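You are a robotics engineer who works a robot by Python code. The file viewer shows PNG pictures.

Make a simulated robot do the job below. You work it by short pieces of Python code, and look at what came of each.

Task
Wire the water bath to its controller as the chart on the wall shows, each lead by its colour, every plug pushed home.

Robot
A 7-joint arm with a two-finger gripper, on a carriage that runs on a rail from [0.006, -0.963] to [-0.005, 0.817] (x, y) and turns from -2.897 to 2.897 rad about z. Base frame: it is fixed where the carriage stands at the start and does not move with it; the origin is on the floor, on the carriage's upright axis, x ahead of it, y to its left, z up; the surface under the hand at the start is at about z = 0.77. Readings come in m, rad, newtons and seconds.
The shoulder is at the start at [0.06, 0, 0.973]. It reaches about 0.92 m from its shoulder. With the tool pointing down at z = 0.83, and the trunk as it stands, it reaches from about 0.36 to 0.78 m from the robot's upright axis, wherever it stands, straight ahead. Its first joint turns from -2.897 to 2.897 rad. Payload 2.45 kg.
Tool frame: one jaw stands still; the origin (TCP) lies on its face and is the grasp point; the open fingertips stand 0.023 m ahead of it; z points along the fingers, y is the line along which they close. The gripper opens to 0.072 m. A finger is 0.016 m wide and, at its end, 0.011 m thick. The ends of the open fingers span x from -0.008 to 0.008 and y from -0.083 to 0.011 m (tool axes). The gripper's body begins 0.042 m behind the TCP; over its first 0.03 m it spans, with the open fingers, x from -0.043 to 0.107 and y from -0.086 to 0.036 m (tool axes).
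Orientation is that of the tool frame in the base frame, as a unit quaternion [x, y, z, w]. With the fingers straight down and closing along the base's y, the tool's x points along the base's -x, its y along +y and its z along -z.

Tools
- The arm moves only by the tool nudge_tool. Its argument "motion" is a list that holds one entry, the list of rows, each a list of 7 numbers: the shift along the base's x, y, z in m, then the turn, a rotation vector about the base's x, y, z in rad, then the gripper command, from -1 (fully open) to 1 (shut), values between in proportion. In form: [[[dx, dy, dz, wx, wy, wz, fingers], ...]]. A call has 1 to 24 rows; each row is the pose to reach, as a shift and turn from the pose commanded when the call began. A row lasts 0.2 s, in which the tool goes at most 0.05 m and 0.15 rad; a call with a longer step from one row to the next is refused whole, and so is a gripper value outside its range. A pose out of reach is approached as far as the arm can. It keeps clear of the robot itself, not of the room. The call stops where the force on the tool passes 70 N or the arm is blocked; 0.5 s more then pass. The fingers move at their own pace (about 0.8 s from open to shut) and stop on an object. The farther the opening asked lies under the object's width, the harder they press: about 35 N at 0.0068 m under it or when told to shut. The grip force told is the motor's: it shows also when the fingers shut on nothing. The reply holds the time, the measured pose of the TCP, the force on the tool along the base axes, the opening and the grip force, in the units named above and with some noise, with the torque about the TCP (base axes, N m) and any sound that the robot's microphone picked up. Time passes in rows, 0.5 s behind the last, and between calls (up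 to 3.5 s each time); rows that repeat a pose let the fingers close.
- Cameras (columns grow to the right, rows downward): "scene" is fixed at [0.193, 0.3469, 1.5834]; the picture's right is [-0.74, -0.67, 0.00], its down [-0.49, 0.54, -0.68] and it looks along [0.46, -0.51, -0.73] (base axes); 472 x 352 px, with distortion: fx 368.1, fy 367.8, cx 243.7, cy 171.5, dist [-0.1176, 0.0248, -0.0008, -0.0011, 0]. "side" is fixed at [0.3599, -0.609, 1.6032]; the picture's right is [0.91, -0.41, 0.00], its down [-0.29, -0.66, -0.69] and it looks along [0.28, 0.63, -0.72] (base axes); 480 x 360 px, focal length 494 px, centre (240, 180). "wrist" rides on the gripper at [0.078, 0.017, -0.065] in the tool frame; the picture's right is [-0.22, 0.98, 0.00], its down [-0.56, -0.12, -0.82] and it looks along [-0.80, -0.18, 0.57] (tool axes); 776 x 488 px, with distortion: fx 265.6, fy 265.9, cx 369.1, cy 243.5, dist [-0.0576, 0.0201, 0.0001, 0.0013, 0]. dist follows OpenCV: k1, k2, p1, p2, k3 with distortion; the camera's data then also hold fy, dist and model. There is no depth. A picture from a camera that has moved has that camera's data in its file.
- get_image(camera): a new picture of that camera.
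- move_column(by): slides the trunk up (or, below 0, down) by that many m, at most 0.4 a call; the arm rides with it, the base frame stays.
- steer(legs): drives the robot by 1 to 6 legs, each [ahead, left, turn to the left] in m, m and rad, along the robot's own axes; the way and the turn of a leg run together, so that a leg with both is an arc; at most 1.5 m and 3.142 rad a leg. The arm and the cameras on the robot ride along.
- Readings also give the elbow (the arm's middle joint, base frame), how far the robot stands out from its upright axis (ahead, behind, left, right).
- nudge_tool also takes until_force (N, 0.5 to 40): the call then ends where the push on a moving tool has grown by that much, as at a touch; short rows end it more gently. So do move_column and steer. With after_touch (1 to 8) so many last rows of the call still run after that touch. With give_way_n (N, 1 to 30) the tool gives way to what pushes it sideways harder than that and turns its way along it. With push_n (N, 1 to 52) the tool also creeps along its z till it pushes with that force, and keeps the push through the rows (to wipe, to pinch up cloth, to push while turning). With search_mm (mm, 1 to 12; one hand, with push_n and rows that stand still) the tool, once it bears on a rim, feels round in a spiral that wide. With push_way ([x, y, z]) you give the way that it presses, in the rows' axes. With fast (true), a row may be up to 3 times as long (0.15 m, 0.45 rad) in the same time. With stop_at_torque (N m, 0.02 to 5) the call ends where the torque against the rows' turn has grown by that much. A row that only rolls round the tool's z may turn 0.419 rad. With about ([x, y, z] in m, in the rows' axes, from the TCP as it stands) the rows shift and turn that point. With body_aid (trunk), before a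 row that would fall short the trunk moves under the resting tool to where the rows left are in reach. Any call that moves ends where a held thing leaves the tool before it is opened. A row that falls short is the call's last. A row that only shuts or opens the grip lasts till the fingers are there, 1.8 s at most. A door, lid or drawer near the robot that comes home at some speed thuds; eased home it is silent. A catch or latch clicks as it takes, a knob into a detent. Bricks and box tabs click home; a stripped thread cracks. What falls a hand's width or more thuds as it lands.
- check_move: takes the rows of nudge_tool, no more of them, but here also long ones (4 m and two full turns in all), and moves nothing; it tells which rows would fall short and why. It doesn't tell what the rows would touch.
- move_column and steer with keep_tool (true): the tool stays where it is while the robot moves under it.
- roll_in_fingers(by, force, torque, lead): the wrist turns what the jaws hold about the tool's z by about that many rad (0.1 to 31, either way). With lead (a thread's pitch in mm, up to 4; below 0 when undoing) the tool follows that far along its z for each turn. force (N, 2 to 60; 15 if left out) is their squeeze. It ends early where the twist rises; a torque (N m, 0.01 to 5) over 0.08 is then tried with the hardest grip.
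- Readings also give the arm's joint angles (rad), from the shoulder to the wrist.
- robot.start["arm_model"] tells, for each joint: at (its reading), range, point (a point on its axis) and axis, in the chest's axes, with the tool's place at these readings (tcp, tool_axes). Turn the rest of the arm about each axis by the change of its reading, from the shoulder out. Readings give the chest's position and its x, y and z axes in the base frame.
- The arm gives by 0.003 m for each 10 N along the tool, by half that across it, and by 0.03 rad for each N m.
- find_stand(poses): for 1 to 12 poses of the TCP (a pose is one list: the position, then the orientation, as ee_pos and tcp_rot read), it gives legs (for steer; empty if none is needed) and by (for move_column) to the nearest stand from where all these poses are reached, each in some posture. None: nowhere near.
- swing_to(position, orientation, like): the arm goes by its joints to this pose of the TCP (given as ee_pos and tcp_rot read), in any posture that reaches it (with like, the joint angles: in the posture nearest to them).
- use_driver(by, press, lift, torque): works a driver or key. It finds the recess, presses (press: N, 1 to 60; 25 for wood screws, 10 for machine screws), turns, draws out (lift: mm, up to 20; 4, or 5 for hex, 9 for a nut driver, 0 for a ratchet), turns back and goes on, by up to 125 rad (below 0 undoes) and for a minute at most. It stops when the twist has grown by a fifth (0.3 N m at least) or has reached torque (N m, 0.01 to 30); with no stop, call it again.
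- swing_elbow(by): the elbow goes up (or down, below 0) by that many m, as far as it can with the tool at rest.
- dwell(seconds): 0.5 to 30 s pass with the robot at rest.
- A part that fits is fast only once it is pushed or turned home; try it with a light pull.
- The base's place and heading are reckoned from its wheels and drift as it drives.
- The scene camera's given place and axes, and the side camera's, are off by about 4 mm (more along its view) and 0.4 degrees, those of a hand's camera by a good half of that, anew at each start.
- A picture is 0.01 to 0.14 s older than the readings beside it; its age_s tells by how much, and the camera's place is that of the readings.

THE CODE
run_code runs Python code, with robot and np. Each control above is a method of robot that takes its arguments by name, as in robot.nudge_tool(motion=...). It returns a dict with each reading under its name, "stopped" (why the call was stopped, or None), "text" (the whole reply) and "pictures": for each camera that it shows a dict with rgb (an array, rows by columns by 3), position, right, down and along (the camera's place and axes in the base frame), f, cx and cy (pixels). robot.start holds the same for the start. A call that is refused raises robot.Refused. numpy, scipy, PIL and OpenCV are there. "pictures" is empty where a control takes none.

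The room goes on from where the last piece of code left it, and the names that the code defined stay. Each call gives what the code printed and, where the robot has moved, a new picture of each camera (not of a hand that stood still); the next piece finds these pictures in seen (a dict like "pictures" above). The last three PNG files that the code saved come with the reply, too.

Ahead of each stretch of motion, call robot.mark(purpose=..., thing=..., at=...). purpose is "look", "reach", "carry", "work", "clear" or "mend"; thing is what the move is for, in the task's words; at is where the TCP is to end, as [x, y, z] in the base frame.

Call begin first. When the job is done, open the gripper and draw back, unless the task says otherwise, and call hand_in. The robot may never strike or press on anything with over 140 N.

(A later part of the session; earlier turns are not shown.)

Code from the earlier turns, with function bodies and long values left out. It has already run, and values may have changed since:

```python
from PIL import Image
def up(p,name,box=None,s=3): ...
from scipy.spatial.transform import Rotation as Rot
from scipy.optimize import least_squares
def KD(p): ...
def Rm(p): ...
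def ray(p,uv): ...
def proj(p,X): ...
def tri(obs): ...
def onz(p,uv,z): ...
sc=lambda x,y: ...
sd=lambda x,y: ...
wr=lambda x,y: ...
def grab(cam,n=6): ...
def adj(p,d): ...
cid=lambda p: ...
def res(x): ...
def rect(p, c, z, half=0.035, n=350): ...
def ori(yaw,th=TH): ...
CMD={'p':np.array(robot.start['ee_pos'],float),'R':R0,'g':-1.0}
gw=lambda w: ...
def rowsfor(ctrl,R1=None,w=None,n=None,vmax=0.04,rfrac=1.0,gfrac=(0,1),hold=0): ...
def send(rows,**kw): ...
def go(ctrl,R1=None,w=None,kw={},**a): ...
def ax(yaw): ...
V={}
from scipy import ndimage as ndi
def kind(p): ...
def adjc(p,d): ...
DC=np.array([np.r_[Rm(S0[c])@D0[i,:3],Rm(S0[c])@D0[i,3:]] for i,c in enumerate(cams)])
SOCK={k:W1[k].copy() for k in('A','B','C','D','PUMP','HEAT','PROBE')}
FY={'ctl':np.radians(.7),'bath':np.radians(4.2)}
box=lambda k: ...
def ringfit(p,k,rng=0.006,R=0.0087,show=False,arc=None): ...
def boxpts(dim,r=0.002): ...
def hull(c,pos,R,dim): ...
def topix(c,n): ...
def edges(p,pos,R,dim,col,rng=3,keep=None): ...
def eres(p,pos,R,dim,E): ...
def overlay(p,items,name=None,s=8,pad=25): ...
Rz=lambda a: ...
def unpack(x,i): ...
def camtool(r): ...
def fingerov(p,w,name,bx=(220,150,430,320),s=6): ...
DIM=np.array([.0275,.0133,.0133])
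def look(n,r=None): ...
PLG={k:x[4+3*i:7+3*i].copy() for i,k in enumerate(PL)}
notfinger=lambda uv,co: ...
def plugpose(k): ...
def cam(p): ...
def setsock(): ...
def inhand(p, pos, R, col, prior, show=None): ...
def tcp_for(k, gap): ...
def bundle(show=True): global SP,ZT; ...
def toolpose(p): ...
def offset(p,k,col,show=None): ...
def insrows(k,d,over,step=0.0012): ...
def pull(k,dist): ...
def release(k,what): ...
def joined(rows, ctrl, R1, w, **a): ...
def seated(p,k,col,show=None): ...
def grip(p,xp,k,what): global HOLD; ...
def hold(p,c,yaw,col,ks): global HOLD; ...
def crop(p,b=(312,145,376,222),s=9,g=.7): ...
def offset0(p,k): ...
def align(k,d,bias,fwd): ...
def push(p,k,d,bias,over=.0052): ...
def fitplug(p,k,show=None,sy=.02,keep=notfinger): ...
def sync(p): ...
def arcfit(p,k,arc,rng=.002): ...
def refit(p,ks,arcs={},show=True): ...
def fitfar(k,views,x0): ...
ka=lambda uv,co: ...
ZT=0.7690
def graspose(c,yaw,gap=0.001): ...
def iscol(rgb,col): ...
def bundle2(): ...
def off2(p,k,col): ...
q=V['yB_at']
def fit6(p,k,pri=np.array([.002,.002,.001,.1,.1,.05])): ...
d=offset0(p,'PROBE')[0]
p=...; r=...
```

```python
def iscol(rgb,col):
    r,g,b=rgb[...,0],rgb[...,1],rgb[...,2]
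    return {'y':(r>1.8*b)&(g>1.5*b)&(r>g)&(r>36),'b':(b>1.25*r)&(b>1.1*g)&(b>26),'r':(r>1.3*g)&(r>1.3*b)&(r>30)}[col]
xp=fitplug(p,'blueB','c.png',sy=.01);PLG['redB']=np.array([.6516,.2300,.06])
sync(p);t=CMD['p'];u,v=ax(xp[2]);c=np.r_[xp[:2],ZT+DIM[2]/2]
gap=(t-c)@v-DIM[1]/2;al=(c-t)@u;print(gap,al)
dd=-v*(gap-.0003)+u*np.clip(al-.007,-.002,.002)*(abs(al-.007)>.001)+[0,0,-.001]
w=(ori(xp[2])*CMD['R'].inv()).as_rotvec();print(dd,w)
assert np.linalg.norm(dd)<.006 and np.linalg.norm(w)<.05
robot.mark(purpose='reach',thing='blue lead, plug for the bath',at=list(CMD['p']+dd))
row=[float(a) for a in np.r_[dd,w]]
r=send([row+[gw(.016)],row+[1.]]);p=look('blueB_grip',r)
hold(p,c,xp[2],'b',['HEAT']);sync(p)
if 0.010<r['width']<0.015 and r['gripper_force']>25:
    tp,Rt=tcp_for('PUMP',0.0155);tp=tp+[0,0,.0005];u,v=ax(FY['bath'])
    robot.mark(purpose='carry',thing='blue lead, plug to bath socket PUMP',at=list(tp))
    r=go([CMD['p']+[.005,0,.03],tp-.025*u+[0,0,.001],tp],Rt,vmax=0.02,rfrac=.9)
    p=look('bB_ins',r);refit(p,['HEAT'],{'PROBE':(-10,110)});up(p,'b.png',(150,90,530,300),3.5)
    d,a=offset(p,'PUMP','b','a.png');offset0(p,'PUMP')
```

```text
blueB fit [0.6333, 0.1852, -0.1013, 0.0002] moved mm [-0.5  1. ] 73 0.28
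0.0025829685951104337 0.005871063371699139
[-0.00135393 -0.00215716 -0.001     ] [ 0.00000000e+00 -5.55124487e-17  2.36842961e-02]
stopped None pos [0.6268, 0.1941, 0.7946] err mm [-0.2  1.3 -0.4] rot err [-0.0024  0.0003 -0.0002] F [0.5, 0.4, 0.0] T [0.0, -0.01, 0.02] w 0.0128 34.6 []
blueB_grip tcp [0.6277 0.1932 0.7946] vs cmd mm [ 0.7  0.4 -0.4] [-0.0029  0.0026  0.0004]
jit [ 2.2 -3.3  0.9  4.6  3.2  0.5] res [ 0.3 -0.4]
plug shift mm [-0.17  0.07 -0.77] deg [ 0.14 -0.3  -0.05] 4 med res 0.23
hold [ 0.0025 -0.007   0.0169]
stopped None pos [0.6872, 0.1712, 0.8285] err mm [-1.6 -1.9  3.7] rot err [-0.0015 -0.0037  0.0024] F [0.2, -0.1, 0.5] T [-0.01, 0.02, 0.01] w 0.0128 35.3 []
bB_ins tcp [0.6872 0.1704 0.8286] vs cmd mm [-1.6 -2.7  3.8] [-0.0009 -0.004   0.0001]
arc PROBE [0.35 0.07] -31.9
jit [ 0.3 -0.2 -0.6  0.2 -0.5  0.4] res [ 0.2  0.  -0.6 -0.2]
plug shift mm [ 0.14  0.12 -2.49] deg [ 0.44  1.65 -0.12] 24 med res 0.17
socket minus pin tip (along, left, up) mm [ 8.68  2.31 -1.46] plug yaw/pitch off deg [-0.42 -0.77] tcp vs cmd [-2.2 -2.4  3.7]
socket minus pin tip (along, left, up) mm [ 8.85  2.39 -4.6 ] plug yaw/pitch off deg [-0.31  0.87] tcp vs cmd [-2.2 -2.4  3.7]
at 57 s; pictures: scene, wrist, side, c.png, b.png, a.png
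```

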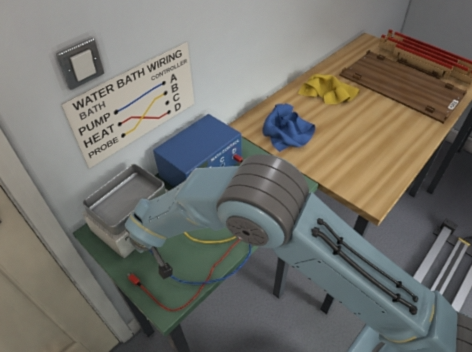

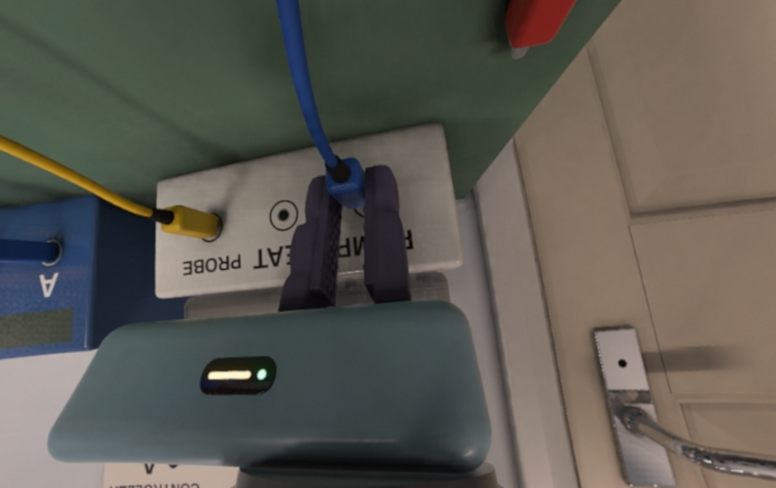

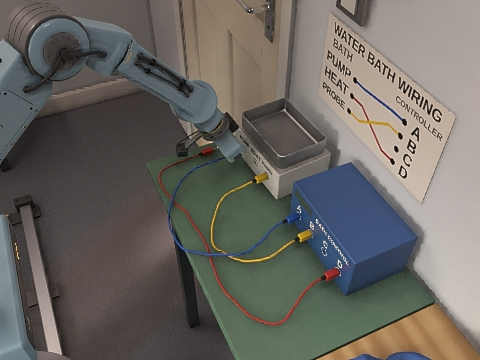

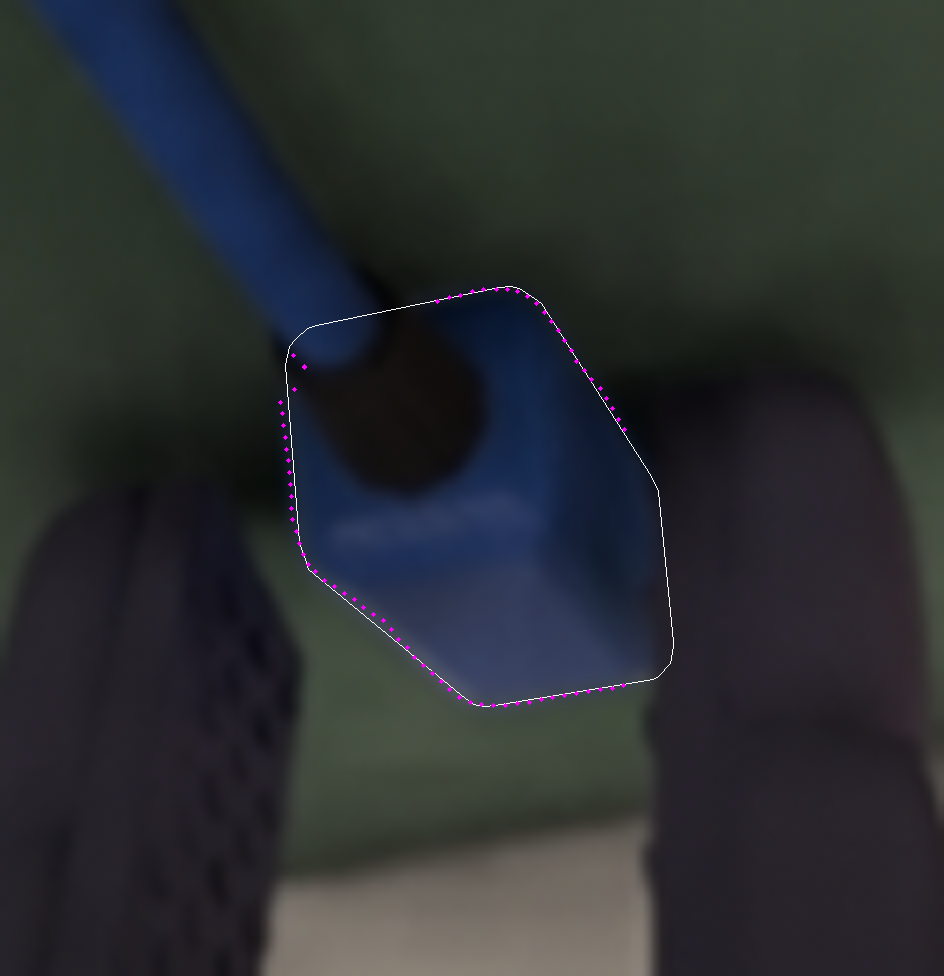

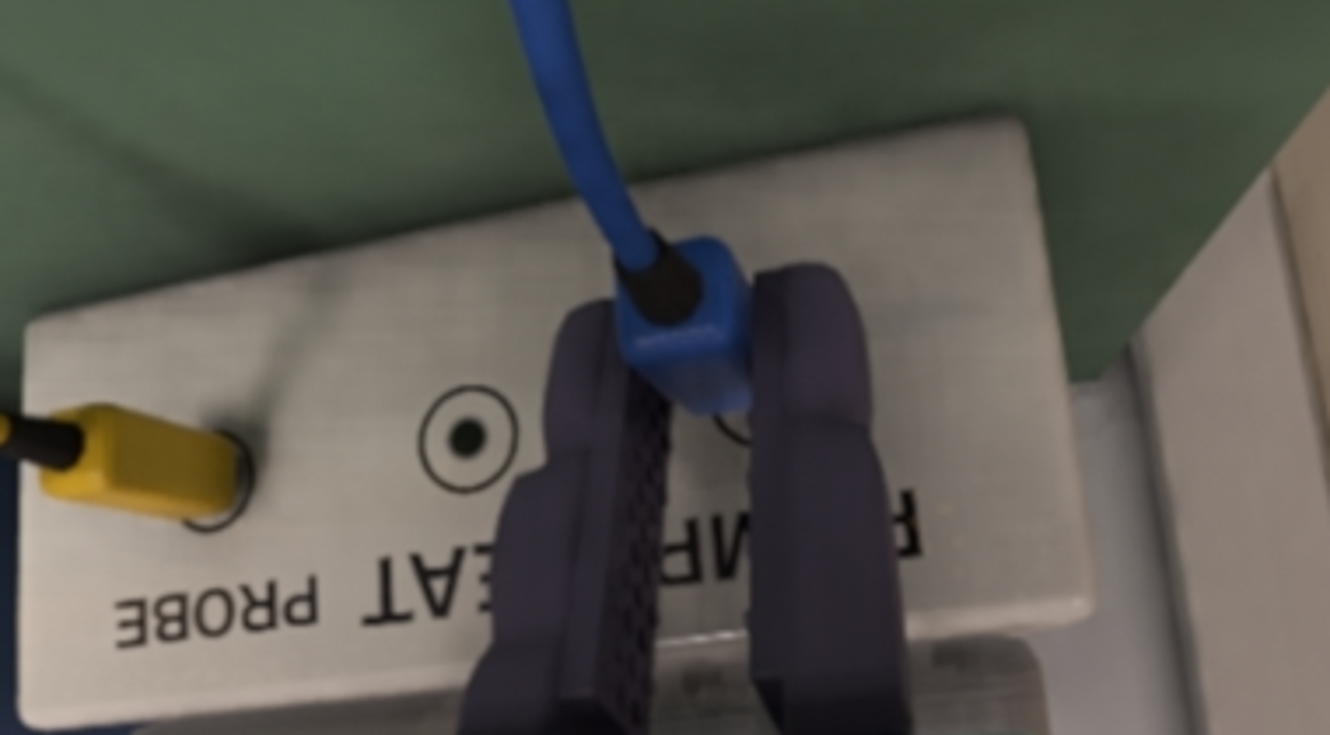

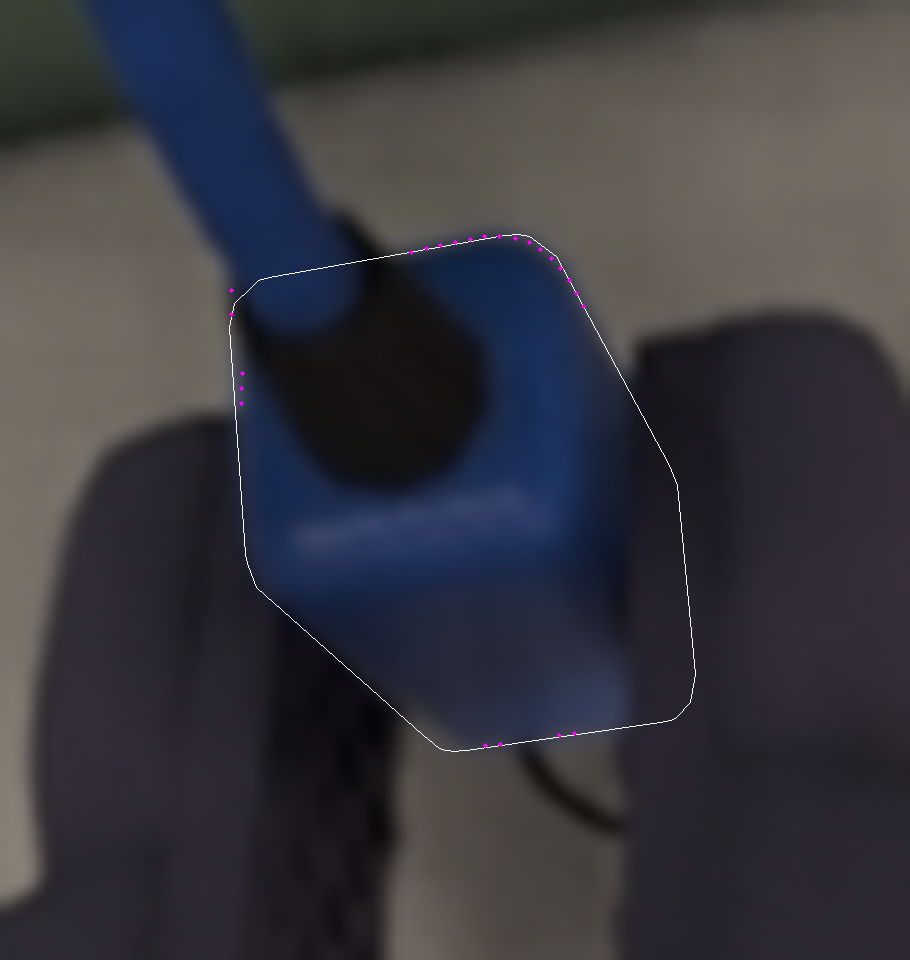

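```python
Image.fromarray(np.hstack([crop(V['blueC_grip']),crop(V['bB_ins'],g=.5)])).save('a.png')
t,R=toolpose(p)
H0=(np.array([.0028,-.0072,.0203]),ori(0).inv())
pp,RR=inhand(p,t+R.apply(H0[0]),R*H0[1],'b',np.array([.0008,.0004,.001,.01,.02,.004]),'b.png')
HOLD=(R.inv().apply(pp-t),R.inv()*RR);print(HOLD[0].round(4));offset0(p,'PUMP');seated(p,'PROBE','y')
```

```text
plug shift mm [ 0.4   0.07 -0.03] deg [0.18 0.58 0.01] 27 med res 0.21
[ 0.0025 -0.0071  0.0205]
socket minus pin tip (along, left, up) mm [ 7.11  2.43 -0.91] plug yaw/pitch off deg [-0.02 -0.36] tcp vs cmd [-2.2 -2.4  3.7]
PROBE seated: gap mm 0.08 [-0.13 -0.13] [-1.5  0.2 -0.3] 88
at 57 s; pictures: a.png, b.png
```

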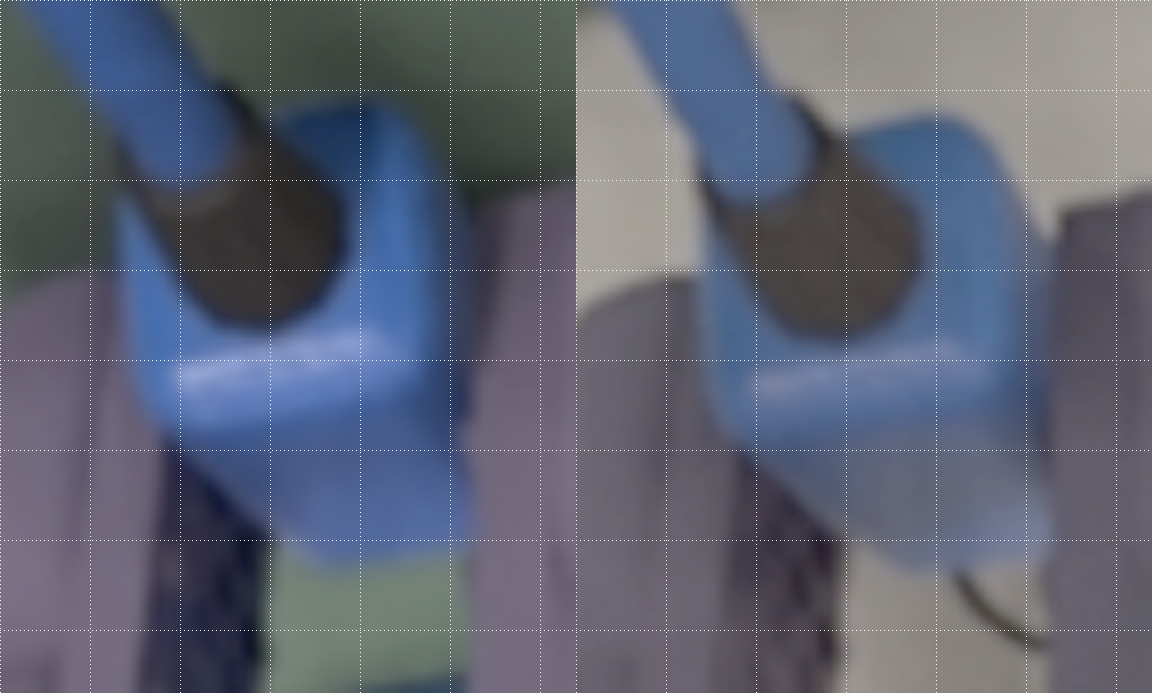

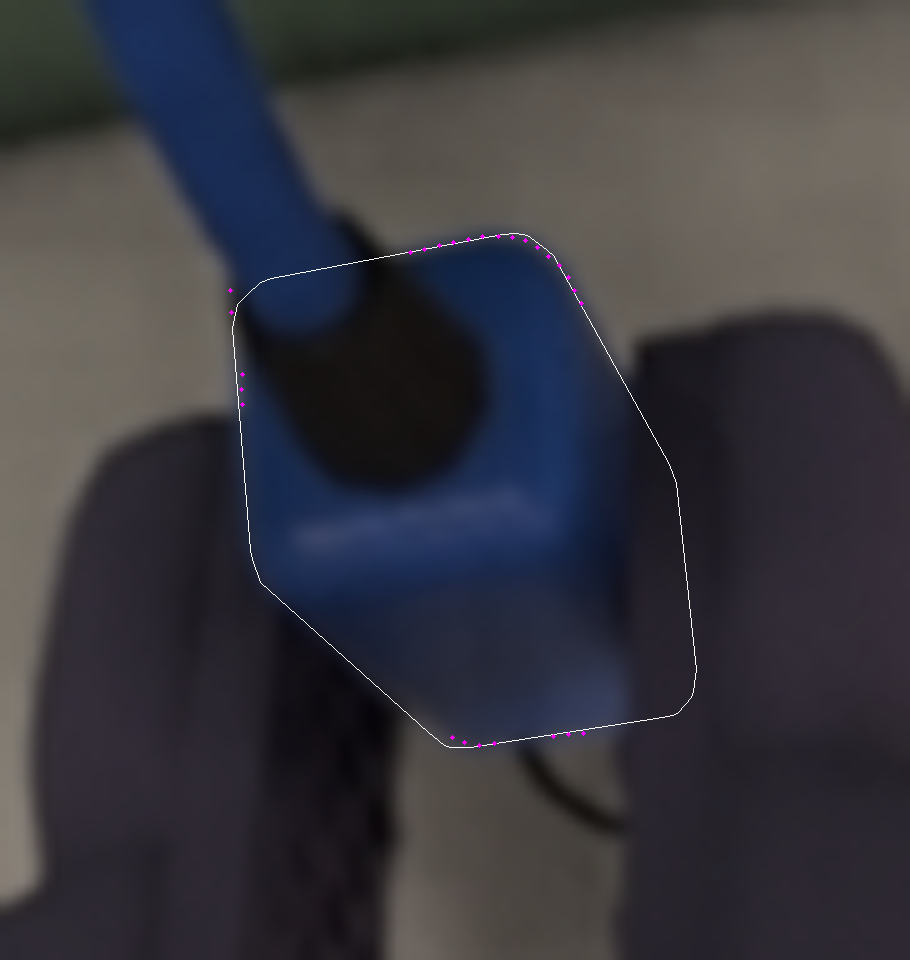

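```python
bias=(-.0003,-.0006);d=offset0(p,'PUMP')[0];AR={'PROBE':(-10,110)}
robot.mark(purpose='work',thing='blue plug into bath socket PUMP',at=list(toolpose(p)[0]+u*(d[0]+.008)+v*d[1]))
r=align('PUMP',d,bias,d[0]-.003)
p=look('bB_ins2',r);refit(p,['HEAT'],AR);d=offset0(p,'PUMP')[0]
if np.hypot(d[1]-bias[0],d[2]-bias[1])<.0011:
    CMD['p']=toolpose(p)[0]-.001*u
    r=push(p,'PUMP',d,bias,over=.0048)
    p=look('bB_in',r);refit(p,['HEAT'],AR);d=offset0(p,'PUMP')[0]
up(p,'b.png',(240,120,420,260),7)
```

```text
socket minus pin tip (along, left, up) mm [ 7.11  2.43 -0.91] plug yaw/pitch off deg [-0.02 -0.36] tcp vs cmd [-2.2 -2.4  3.7]
stopped None pos [0.6915, 0.1739, 0.828] err mm [-1.2 -2.3  3.5] rot err [-0.001  -0.0037  0.0004] F [-0.5, 0.6, 0.2] T [0.0, 0.03, -0.03] w 0.0128 35.4 []
bB_ins2 tcp [0.6908 0.1735 0.8286] vs cmd mm [-1.9 -2.7  4.1] [-0.0003 -0.0028 -0.0001]
arc PROBE [0.43 0.05] -34.3
jit [ 0.8 -0.1 -0.6  0.1 -0.2  0.3] res [ 0.3  0.  -0.7 -0.1]
socket minus pin tip (along, left, up) mm [ 3.16 -0.88 -1.  ] plug yaw/pitch off deg [-0.01 -0.42] tcp vs cmd [-2.4 -1.9  4.2]
stopped None pos [0.7032, 0.1755, 0.8266] err mm [-3.   0.5 -1.6] rot err [-0.0007  0.0109 -0.0035] F [-16.0, -2.9, -1.0] T [-0.02, 0.23, -0.04] w 0.0128 34.8 ['heard: snap']
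bB_in tcp [0.702  0.1737 0.8275] vs cmd mm [-4.1 -1.3 -0.7] [-0.004   0.01   -0.0072]
arc PROBE [0.23 0.09] -36.4
jit [ 0.8  0.2 -0.1 -0.2  0.1  0.5] res [ 0.2  0.1 -0.4 -0.3]
socket minus pin tip (along, left, up) mm [-8.28  0.16  0.12] plug yaw/pitch off deg [-0.4  -1.15] tcp vs cmd [-4.1 -0.5 -0.4]
at 60 s; pictures: scene, wrist, side, b.png
```

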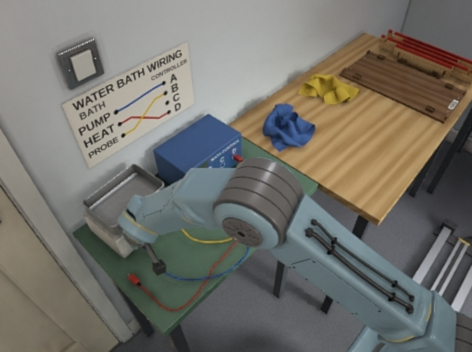

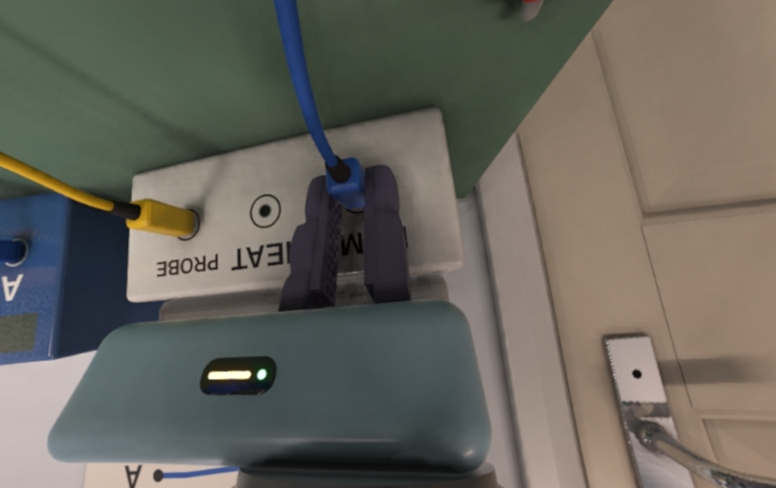

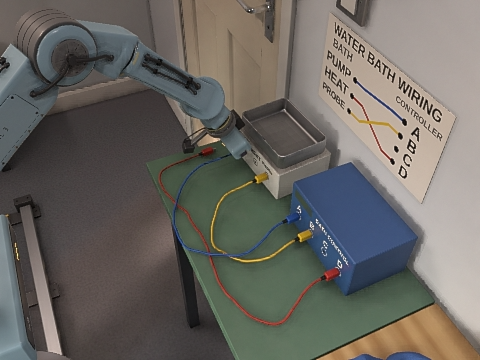

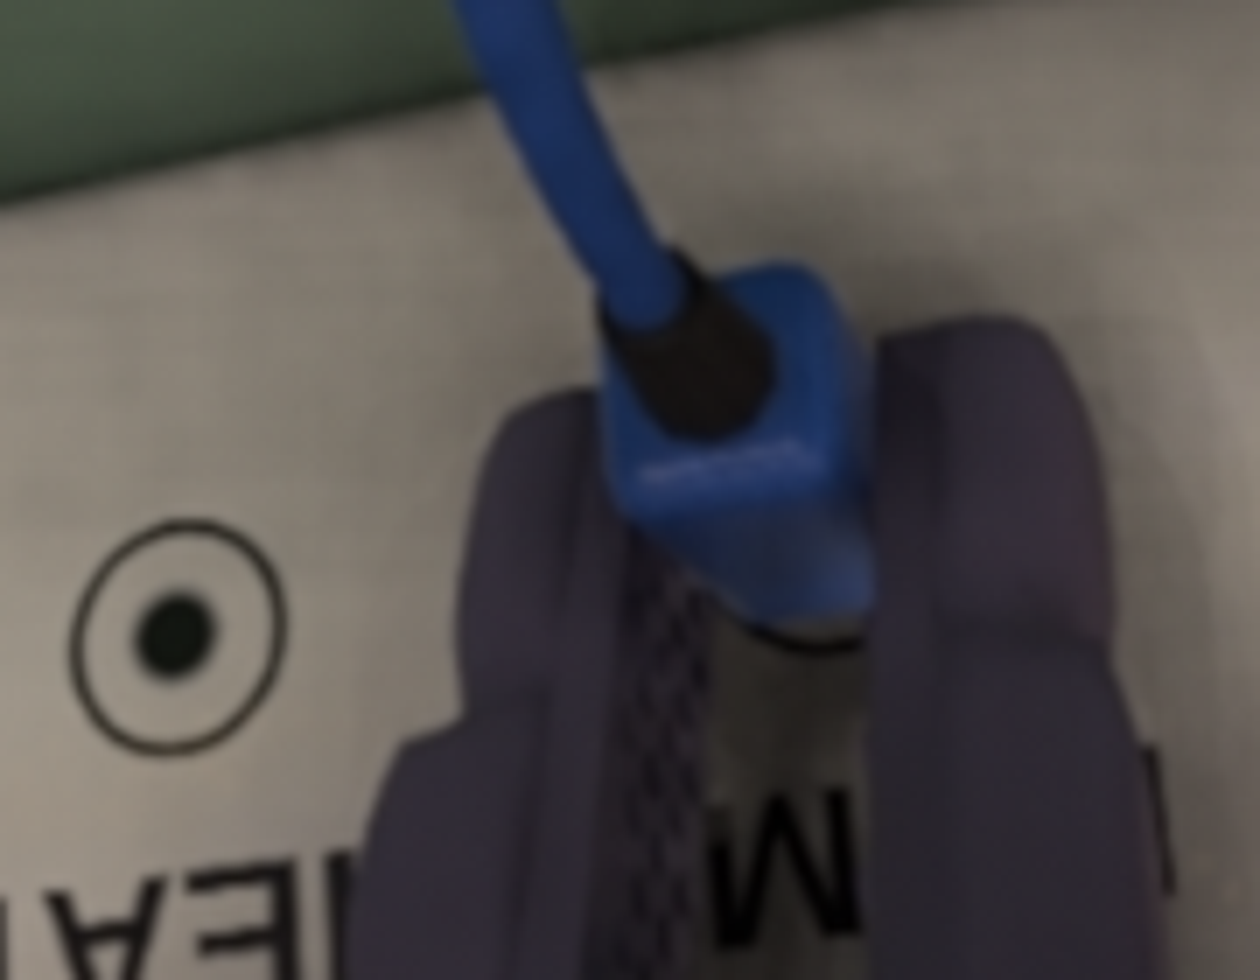

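```python
robot.mark(purpose='work',thing='blue plug in socket PUMP, light pull to check',at=list(np.array(r['ee_pos'])))
r=pull('PUMP',.0084)
p=look('bB_pull',r);refit(p,['HEAT'],AR);d=offset0(p,'PUMP')[0]
V['sc3']=grab('scene');xr=fitfar('redB',['sc3'],PLG['redB']);xr0=fitfar('redB',['sc2'],PLG['redB'])
xw=fitplug(V['bB_ins'],'redB',None,keep=ka)
def release(k,what):
    u,v=ax(FY[box(k)])
    robot.mark(purpose='clear',thing=what,at=list(CMD['p']+.003*v+.0015*u))
    return [[float(c) for c in .0015*u+.001*v]+[0,0,0,gw(.022)],[float(c) for c in .0015*u+.0032*v]+[0,0,0,gw(.024)]]
if d[0]<-.0072 and r['wrist_force'][0]>1.5 and np.linalg.norm(xr[:2]-xr0[:2])<.002:
    r=send(release('PUMP','blue plug in socket PUMP'))
    p=look('bB_rel',r);refit(p,['HEAT'],AR);sync(p)
    yaw=PLG['redB'][2];g=graspose(PLG['redB'],yaw,.0033)+[0,0,-.0002];tz=CMD['R'].as_matrix()[:,2]
    robot.mark(purpose='reach',thing='red lead, plug for the bath',at=list(g))
    r=go([CMD['p']-.045*tz,g+[-.002,.0,.068],g+[-.002,0,.025],g],ori(yaw),0.024,vmax=.028,rfrac=.75)
    p=look('rB_at',r);up(p,'b.png',(100,60,600,320),3)
```

```text
stopped None pos [0.7029, 0.1753, 0.8263] err mm [ 5.1  1.  -1.9] rot err [-0.0006 -0.0017 -0.0015] F [5.3, -1.0, -1.3] T [-0.01, -0.01, 0.01] w 0.0128 34.8 ['mean force: [5.11, -0.31, -2.31]']
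bB_pull tcp [0.7036 0.1736 0.8283] vs cmd mm [ 5.8 -0.7  0.1] [-0.0014 -0.0036 -0.0008]
arc PROBE [ 0.69 -0.08] -36.5
jit [ 0.4 -1.  -1.4  0.7 -1.2 -0.2] res [ 0.4 -0.3 -1.   0.5]
socket minus pin tip (along, left, up) mm [-8.56  0.34  0.1 ] plug yaw/pitch off deg [-0.09 -0.43] tcp vs cmd [ 4.3 -0.2 -0.7]
redB ['sc3'] [0.6528 0.2301 0.0667] [22]
redB ['sc2'] [0.6531 0.2301 0.061 ] [23]
redB fit [0.6516, 0.23, 0.0364, 0.0007] moved mm [-0. -0.] 84 0.24
stopped None pos [0.7008, 0.1789, 0.8273] err mm [ 1.8  1.3 -0.9] rot err [-0.0006 -0.0017 -0.0015] F [-0.2, 0.5, 0.5] T [-0.02, 0.0, 0.0] w 0.0235 0.1 []
bB_rel tcp [0.7    0.1769 0.828 ] vs cmd mm [ 1.  -0.7 -0.3] [-0.0012 -0.0027  0.    ]
arc PROBE [0.08 0.06] -35.0
jit [ 0.4 -0.2  0.   0.2  0.2  0.4] res [ 0.1  0.1 -0.1 -0.2]
stopped None pos [0.6446, 0.2383, 0.7967] err mm [ 0.8 -1.2  1.4] rot err [-0.0018  0.0006  0.0075] F [0.6, 0.3, -0.1] T [-0.02, -0.01, 0.03] w 0.0235 0.0 []
rB_at tcp [0.6448 0.2369 0.7963] vs cmd mm [ 1.  -2.6  1. ] [-0.0074  0.0004  0.0034]
at 65 s; pictures: scene, wrist, side, b.png
```

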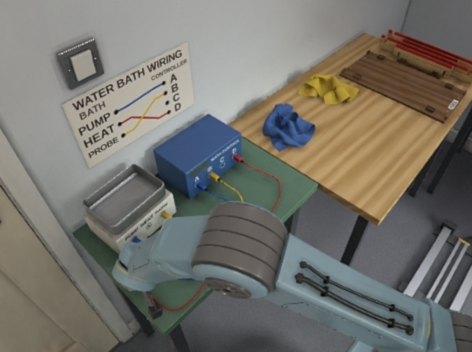

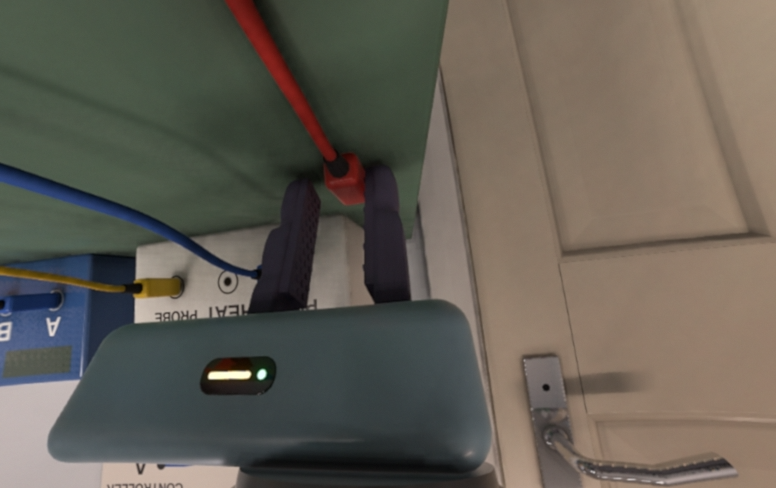

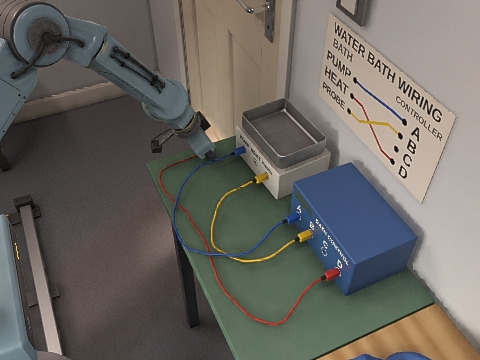

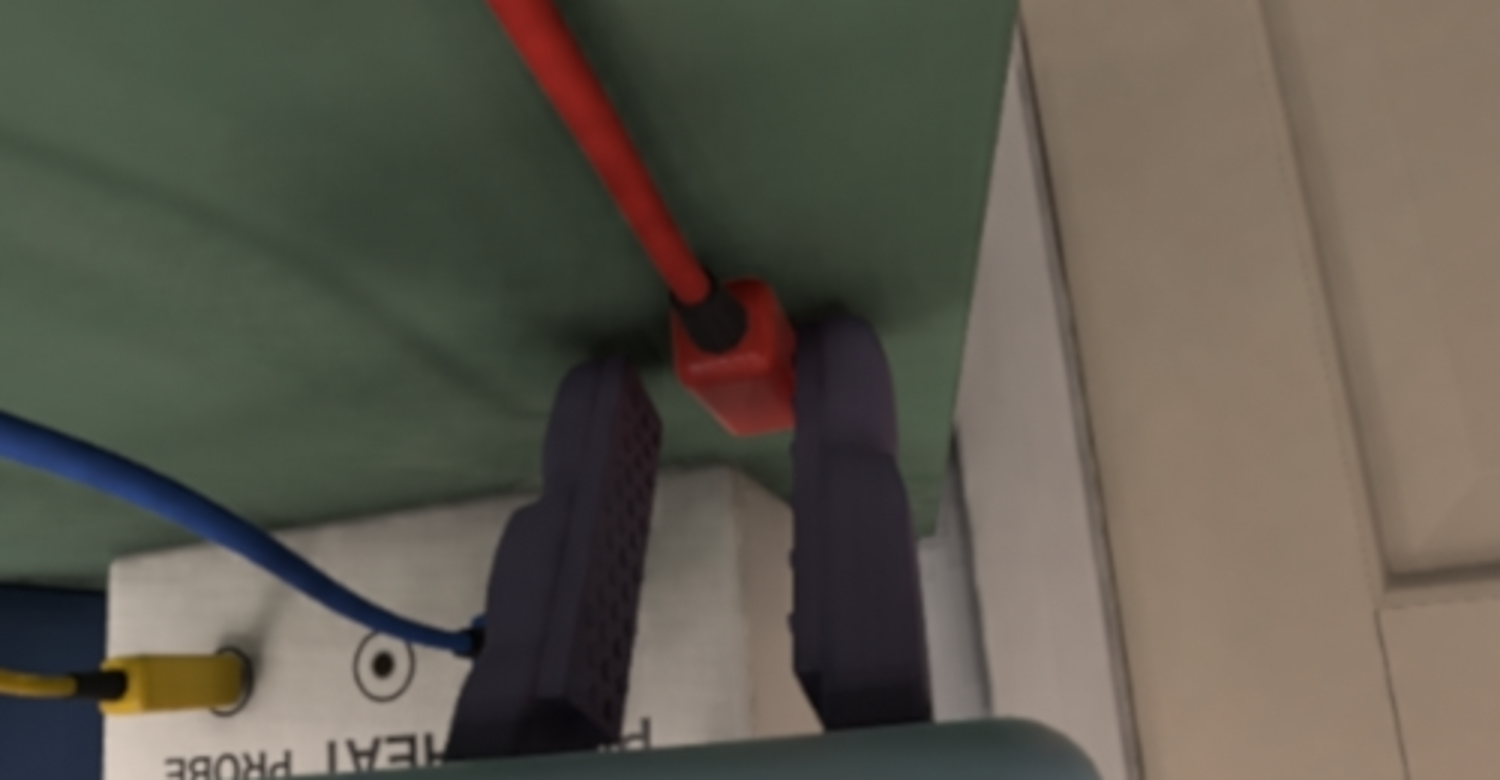

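```python
ob=arcfit(p,'HEAT',(-10,200),rng=.004)
def f(j): return np.r_[(proj(adjc(p,DC[2]+j),SOCK['HEAT'])-ob)/.15,j/np.r_[[.0008]*3,[.002]*3]]
p['jit']=least_squares(f,np.zeros(6),x_scale=1e-3).x;print((p['jit']*1e3).round(1))
xp=fitplug(p,'redB','a.png',sy=.015);print(toolpose(p)[0])
V['sd4']=grab('side')
# trace the blue lead: wrist rays against the side picture
def trace(pw,pts_,col):
    I=V['sd4']['rgb'].astype(float);c=cam(V['sd4']);out=[]
    for uv in pts_:
        o,dv=ray(cam(pw),np.array(uv,float));X=o+np.arange(.03,.25,.001)[:,None]*dv;q=proj(c,X)
        C=np.stack([ndi.map_coordinates(I[...,j],[q[:,1],q[:,0]],order=1) for j in range(3)],1)
        sc=C[:,2]-C[:,1] if col=='b' else C[:,0]-C[:,2];i=np.argmax(sc);out.append(np.r_[X[i],sc[i]])
    return np.array(out)
print(trace(p,[(240,271),(200,252),(150,224),(100,205),(50,190),(3,173)],'b').round(3))
up(V['sd4'],'b.png',(140,120,360,340),5)
```

```text
arc HEAT [-1.22 -0.02] -33.9
[ 0.6 -0.   0.3  0.1  1.  -0.1]
redB fit [0.6512, 0.2306, 0.0616, 0.0001] moved mm [-0.4  0.6] 62 0.36
[0.64523629 0.23758937 0.79630617]
[[ 0.674  0.165  0.807 14.288]
 [ 0.64   0.169  0.8   14.068]
 [ 0.616  0.172  0.794 21.773]
 [ 0.603  0.17   0.792 20.422]
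 [ 0.595  0.167  0.79  20.512]
 [ 0.589  0.164  0.788 19.661]]
at 65 s; pictures: a.png, b.png
```

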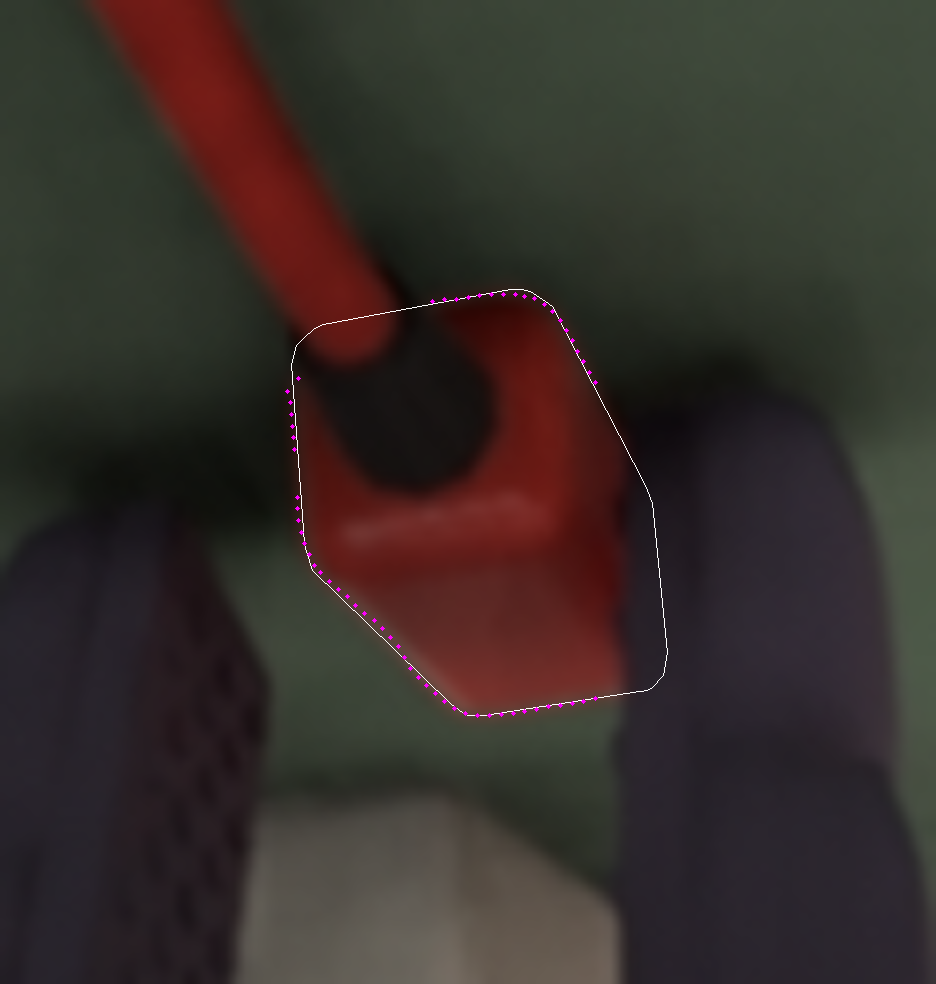

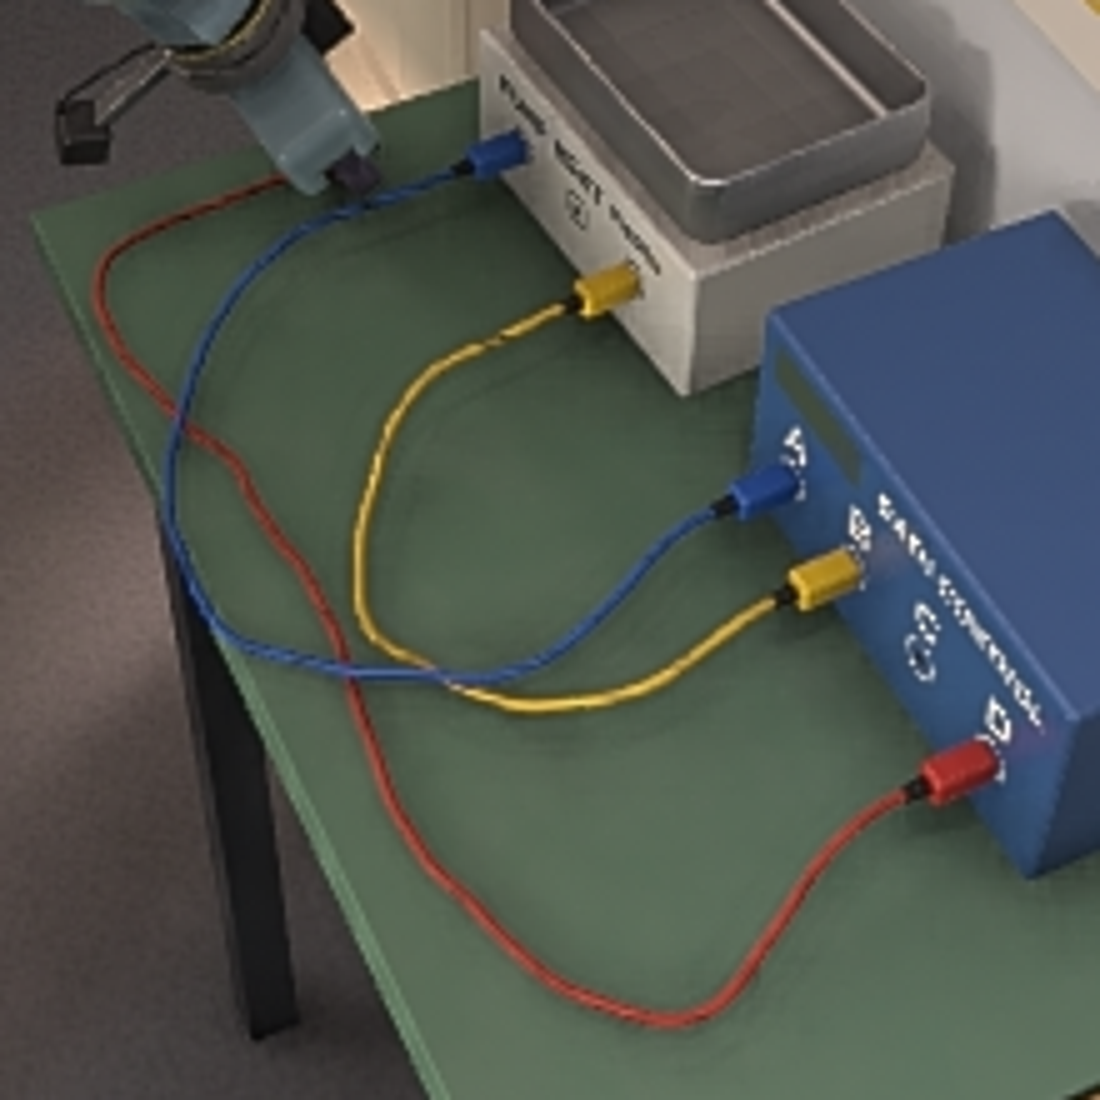

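```python
sync(p);t=CMD['p'];u,v=ax(xp[2]);c=np.r_[xp[:2],ZT+DIM[2]/2]
gap=(t-c)@v-DIM[1]/2;al=(c-t)@u;print(gap,al)
dd=-v*max(0,gap-.0003)+u*np.clip(al-.007,-.001,.001)+[0,0,-.0015]
robot.mark(purpose='reach',thing='red lead, plug for the bath',at=list(CMD['p']+dd))
row=[float(a) for a in np.r_[dd,0,0,0]]
r=send([row+[gw(.016)],row+[1.]]);p=look('redB_grip',r)
CMD['p']=.5*(toolpose(p)[0]+CMD['p'])
def hold2(p,col,show=None):
    global HOLD
    t,R=toolpose(p)
    pp,RR=inhand(p,t+R.apply(H0[0]),R*H0[1],col,np.array([.0008,.0004,.001,.01,.02,.004]),show)
    HOLD=(R.inv().apply(pp-t),R.inv()*RR);print('hold',HOLD[0].round(4))
hold2(p,'r')
if 0.010<r['width']<0.015 and r['gripper_force']>25:
    tp,Rt=tcp_for('HEAT',0.016);tp=tp+[0,-.0005,0];u,v=ax(FY['bath'])
    rows=rowsfor([CMD['p']+[0,0,.06],[.652,.165,.866],tp-.03*u+[0,0,.018],tp-.018*u,tp],Rt,vmax=0.024)
    Q=CMD['p']+np.array(rows)[:,:3];print(Q.round(3));m=(Q[:,1]<.21)&(Q[:,1]>.14);assert Q[m,2].min()>.843
    robot.mark(purpose='carry',thing='red lead, plug to bath socket HEAT',at=list(tp))
    r=send(rows)
    p=look('rB_ins',r);up(p,'b.png',(200,60,600,300),3.5)
```

```text
0.00070148477038729 0.0054822436156422814
stopped None pos [0.6426, 0.2383, 0.7952] err mm [-1.7  1.2  0.4] rot err [-0.0038  0.0006  0.007 ] F [-0.1, -0.1, 1.1] T [0.02, 0.0, -0.04] w 0.0129 35.0 []
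redB_grip tcp [0.6451 0.237  0.7947] vs cmd mm [ 0.9 -0.1 -0.1] [-0.0065 -0.0004  0.002 ]
plug shift mm [0.33 0.43 0.48] deg [ 0.11 -0.17 -0.  ] 24 med res 0.15
hold [ 0.0023 -0.0068  0.02  ]
[[0.645 0.237 0.798]
 [0.645 0.237 0.808]
 [0.645 0.235 0.822]
 [0.646 0.229 0.839]
 [0.647 0.216 0.855]
 [0.649 0.194 0.861]
 [0.652 0.171 0.862]
 [0.655 0.149 0.858]
 [0.659 0.131 0.849]
 [0.667 0.12  0.836]
 [0.678 0.121 0.828]
 [0.687 0.122 0.827]
 [0.691 0.122 0.827]]
stopped None pos [0.6897, 0.1234, 0.8273] err mm [-1.1  1.1  0.3] rot err [-0.003  -0.0018 -0.    ] F [-0.9, -0.1, 1.0] T [0.01, 0.0, -0.01] w 0.0129 34.6 []
rB_ins tcp [0.6896 0.1227 0.8264] vs cmd mm [-1.1  0.3 -0.5] [-0.0058  0.002  -0.004 ]
at 68 s; pictures: scene, wrist, side, b.png
```

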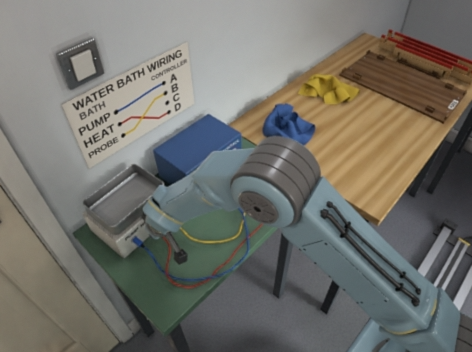

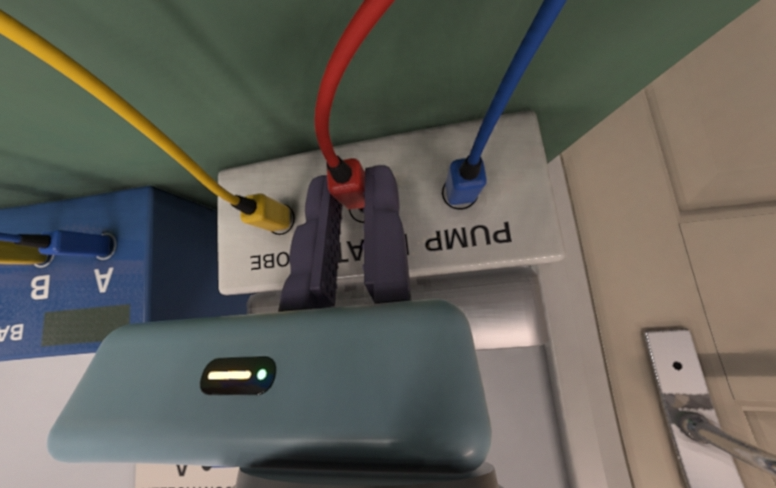

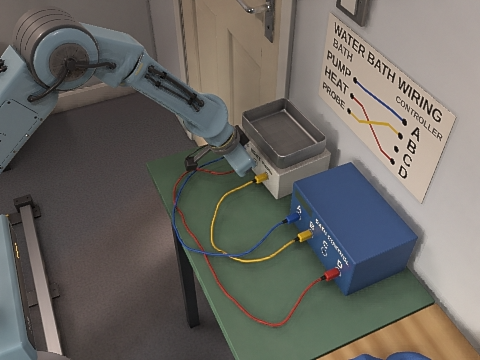

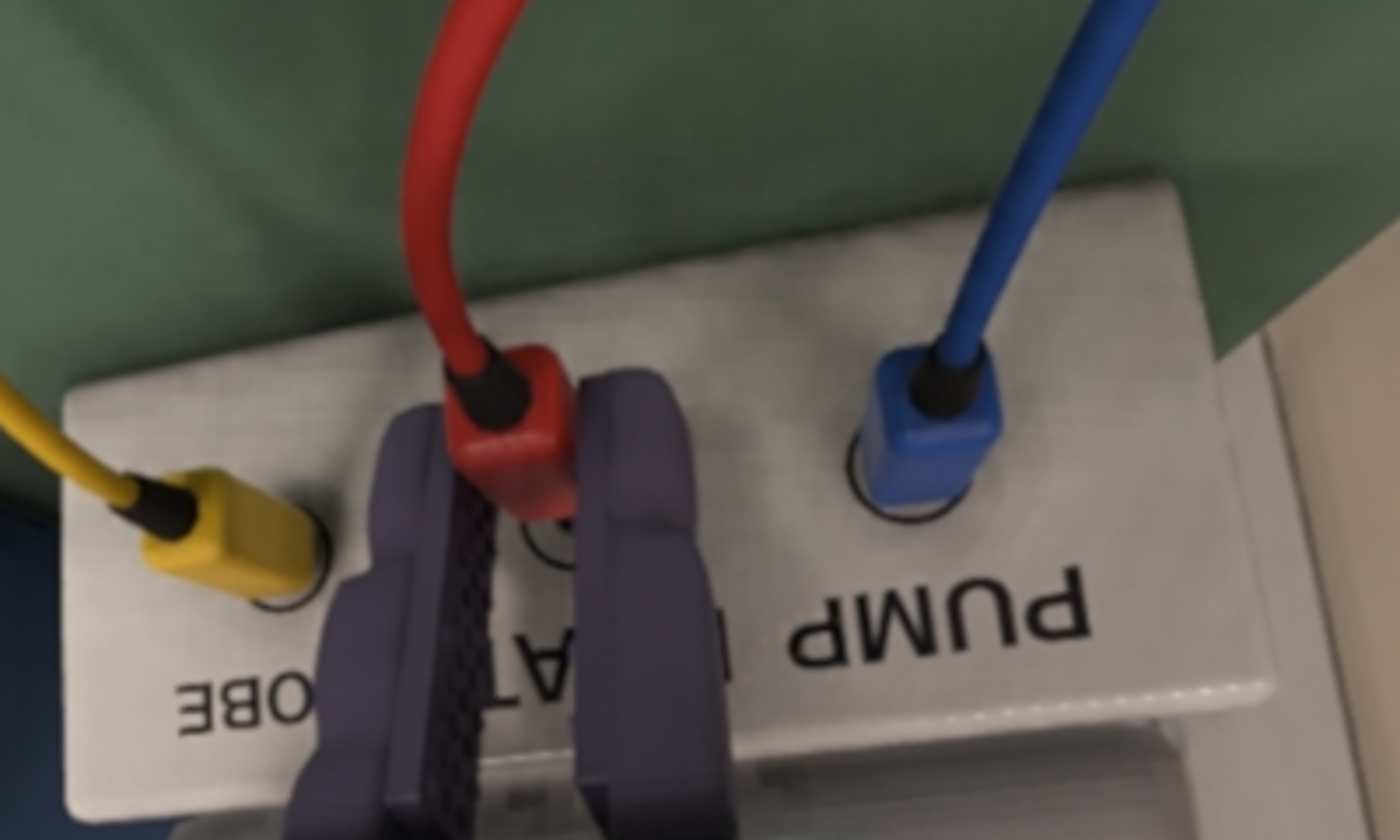

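```python
def refit_arcs(p,arcs):
    ob={k:arcfit(p,k,a,rng=.003) for k,a in arcs.items()}
    f=lambda j:np.r_[np.ravel([(proj(adjc(p,DC[2]+j),SOCK[k])-uv)/(.4 if k=='HEAT' else .2) for k,uv in ob.items()]),j/np.r_[[.0008]*3,[.002]*3]]
    s=least_squares(f,np.zeros(6),x_scale=1e-3);p['jit']=s.x;print('jit',(s.x*1e3).round(1),s.fun[:-6].round(1))
AH={'PROBE':(-25,115),'PUMP':(55,195),'HEAT':(95,165)}
refit_arcs(p,AH);Hg=HOLD;offset0(p,'HEAT');hold2(p,'r','a.png');d=offset0(p,'HEAT')[0]
seated(p,'PUMP','b');seated(p,'PROBE','y')
```

```text
arc PROBE [-1.03 -0.14] -34.0
arc PUMP [-1.28 -0.16] -45.9
arc HEAT [-1.17 -0.26] -32.7
jit [ 1.   0.1 -0.6  0.   0.9  0.2] [-0.1 -0.1  0.2 -0.1  0.2  0.4]
socket minus pin tip (along, left, up) mm [ 8.55 -0.9   0.25] plug yaw/pitch off deg [-0.18  0.03] tcp vs cmd [-1.6  1.5 -0.3]
plug shift mm [0.73 0.38 0.23] deg [0.5  0.17 0.1 ] 40 med res 0.32
hold [ 0.002  -0.0068  0.0204]
socket minus pin tip (along, left, up) mm [ 8.15 -0.88  0.63] plug yaw/pitch off deg [-0.08 -0.3 ] tcp vs cmd [-1.6  1.5 -0.3]
PUMP seated: gap mm -0.39 [ 0.3  -0.11] [ 1.7 -1.4  0.4] 89
PROBE seated: gap mm 0.01 [-0.14 -0.09] [-1.5 -0.7  1.1] 76
at 68 s; pictures: a.png
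```

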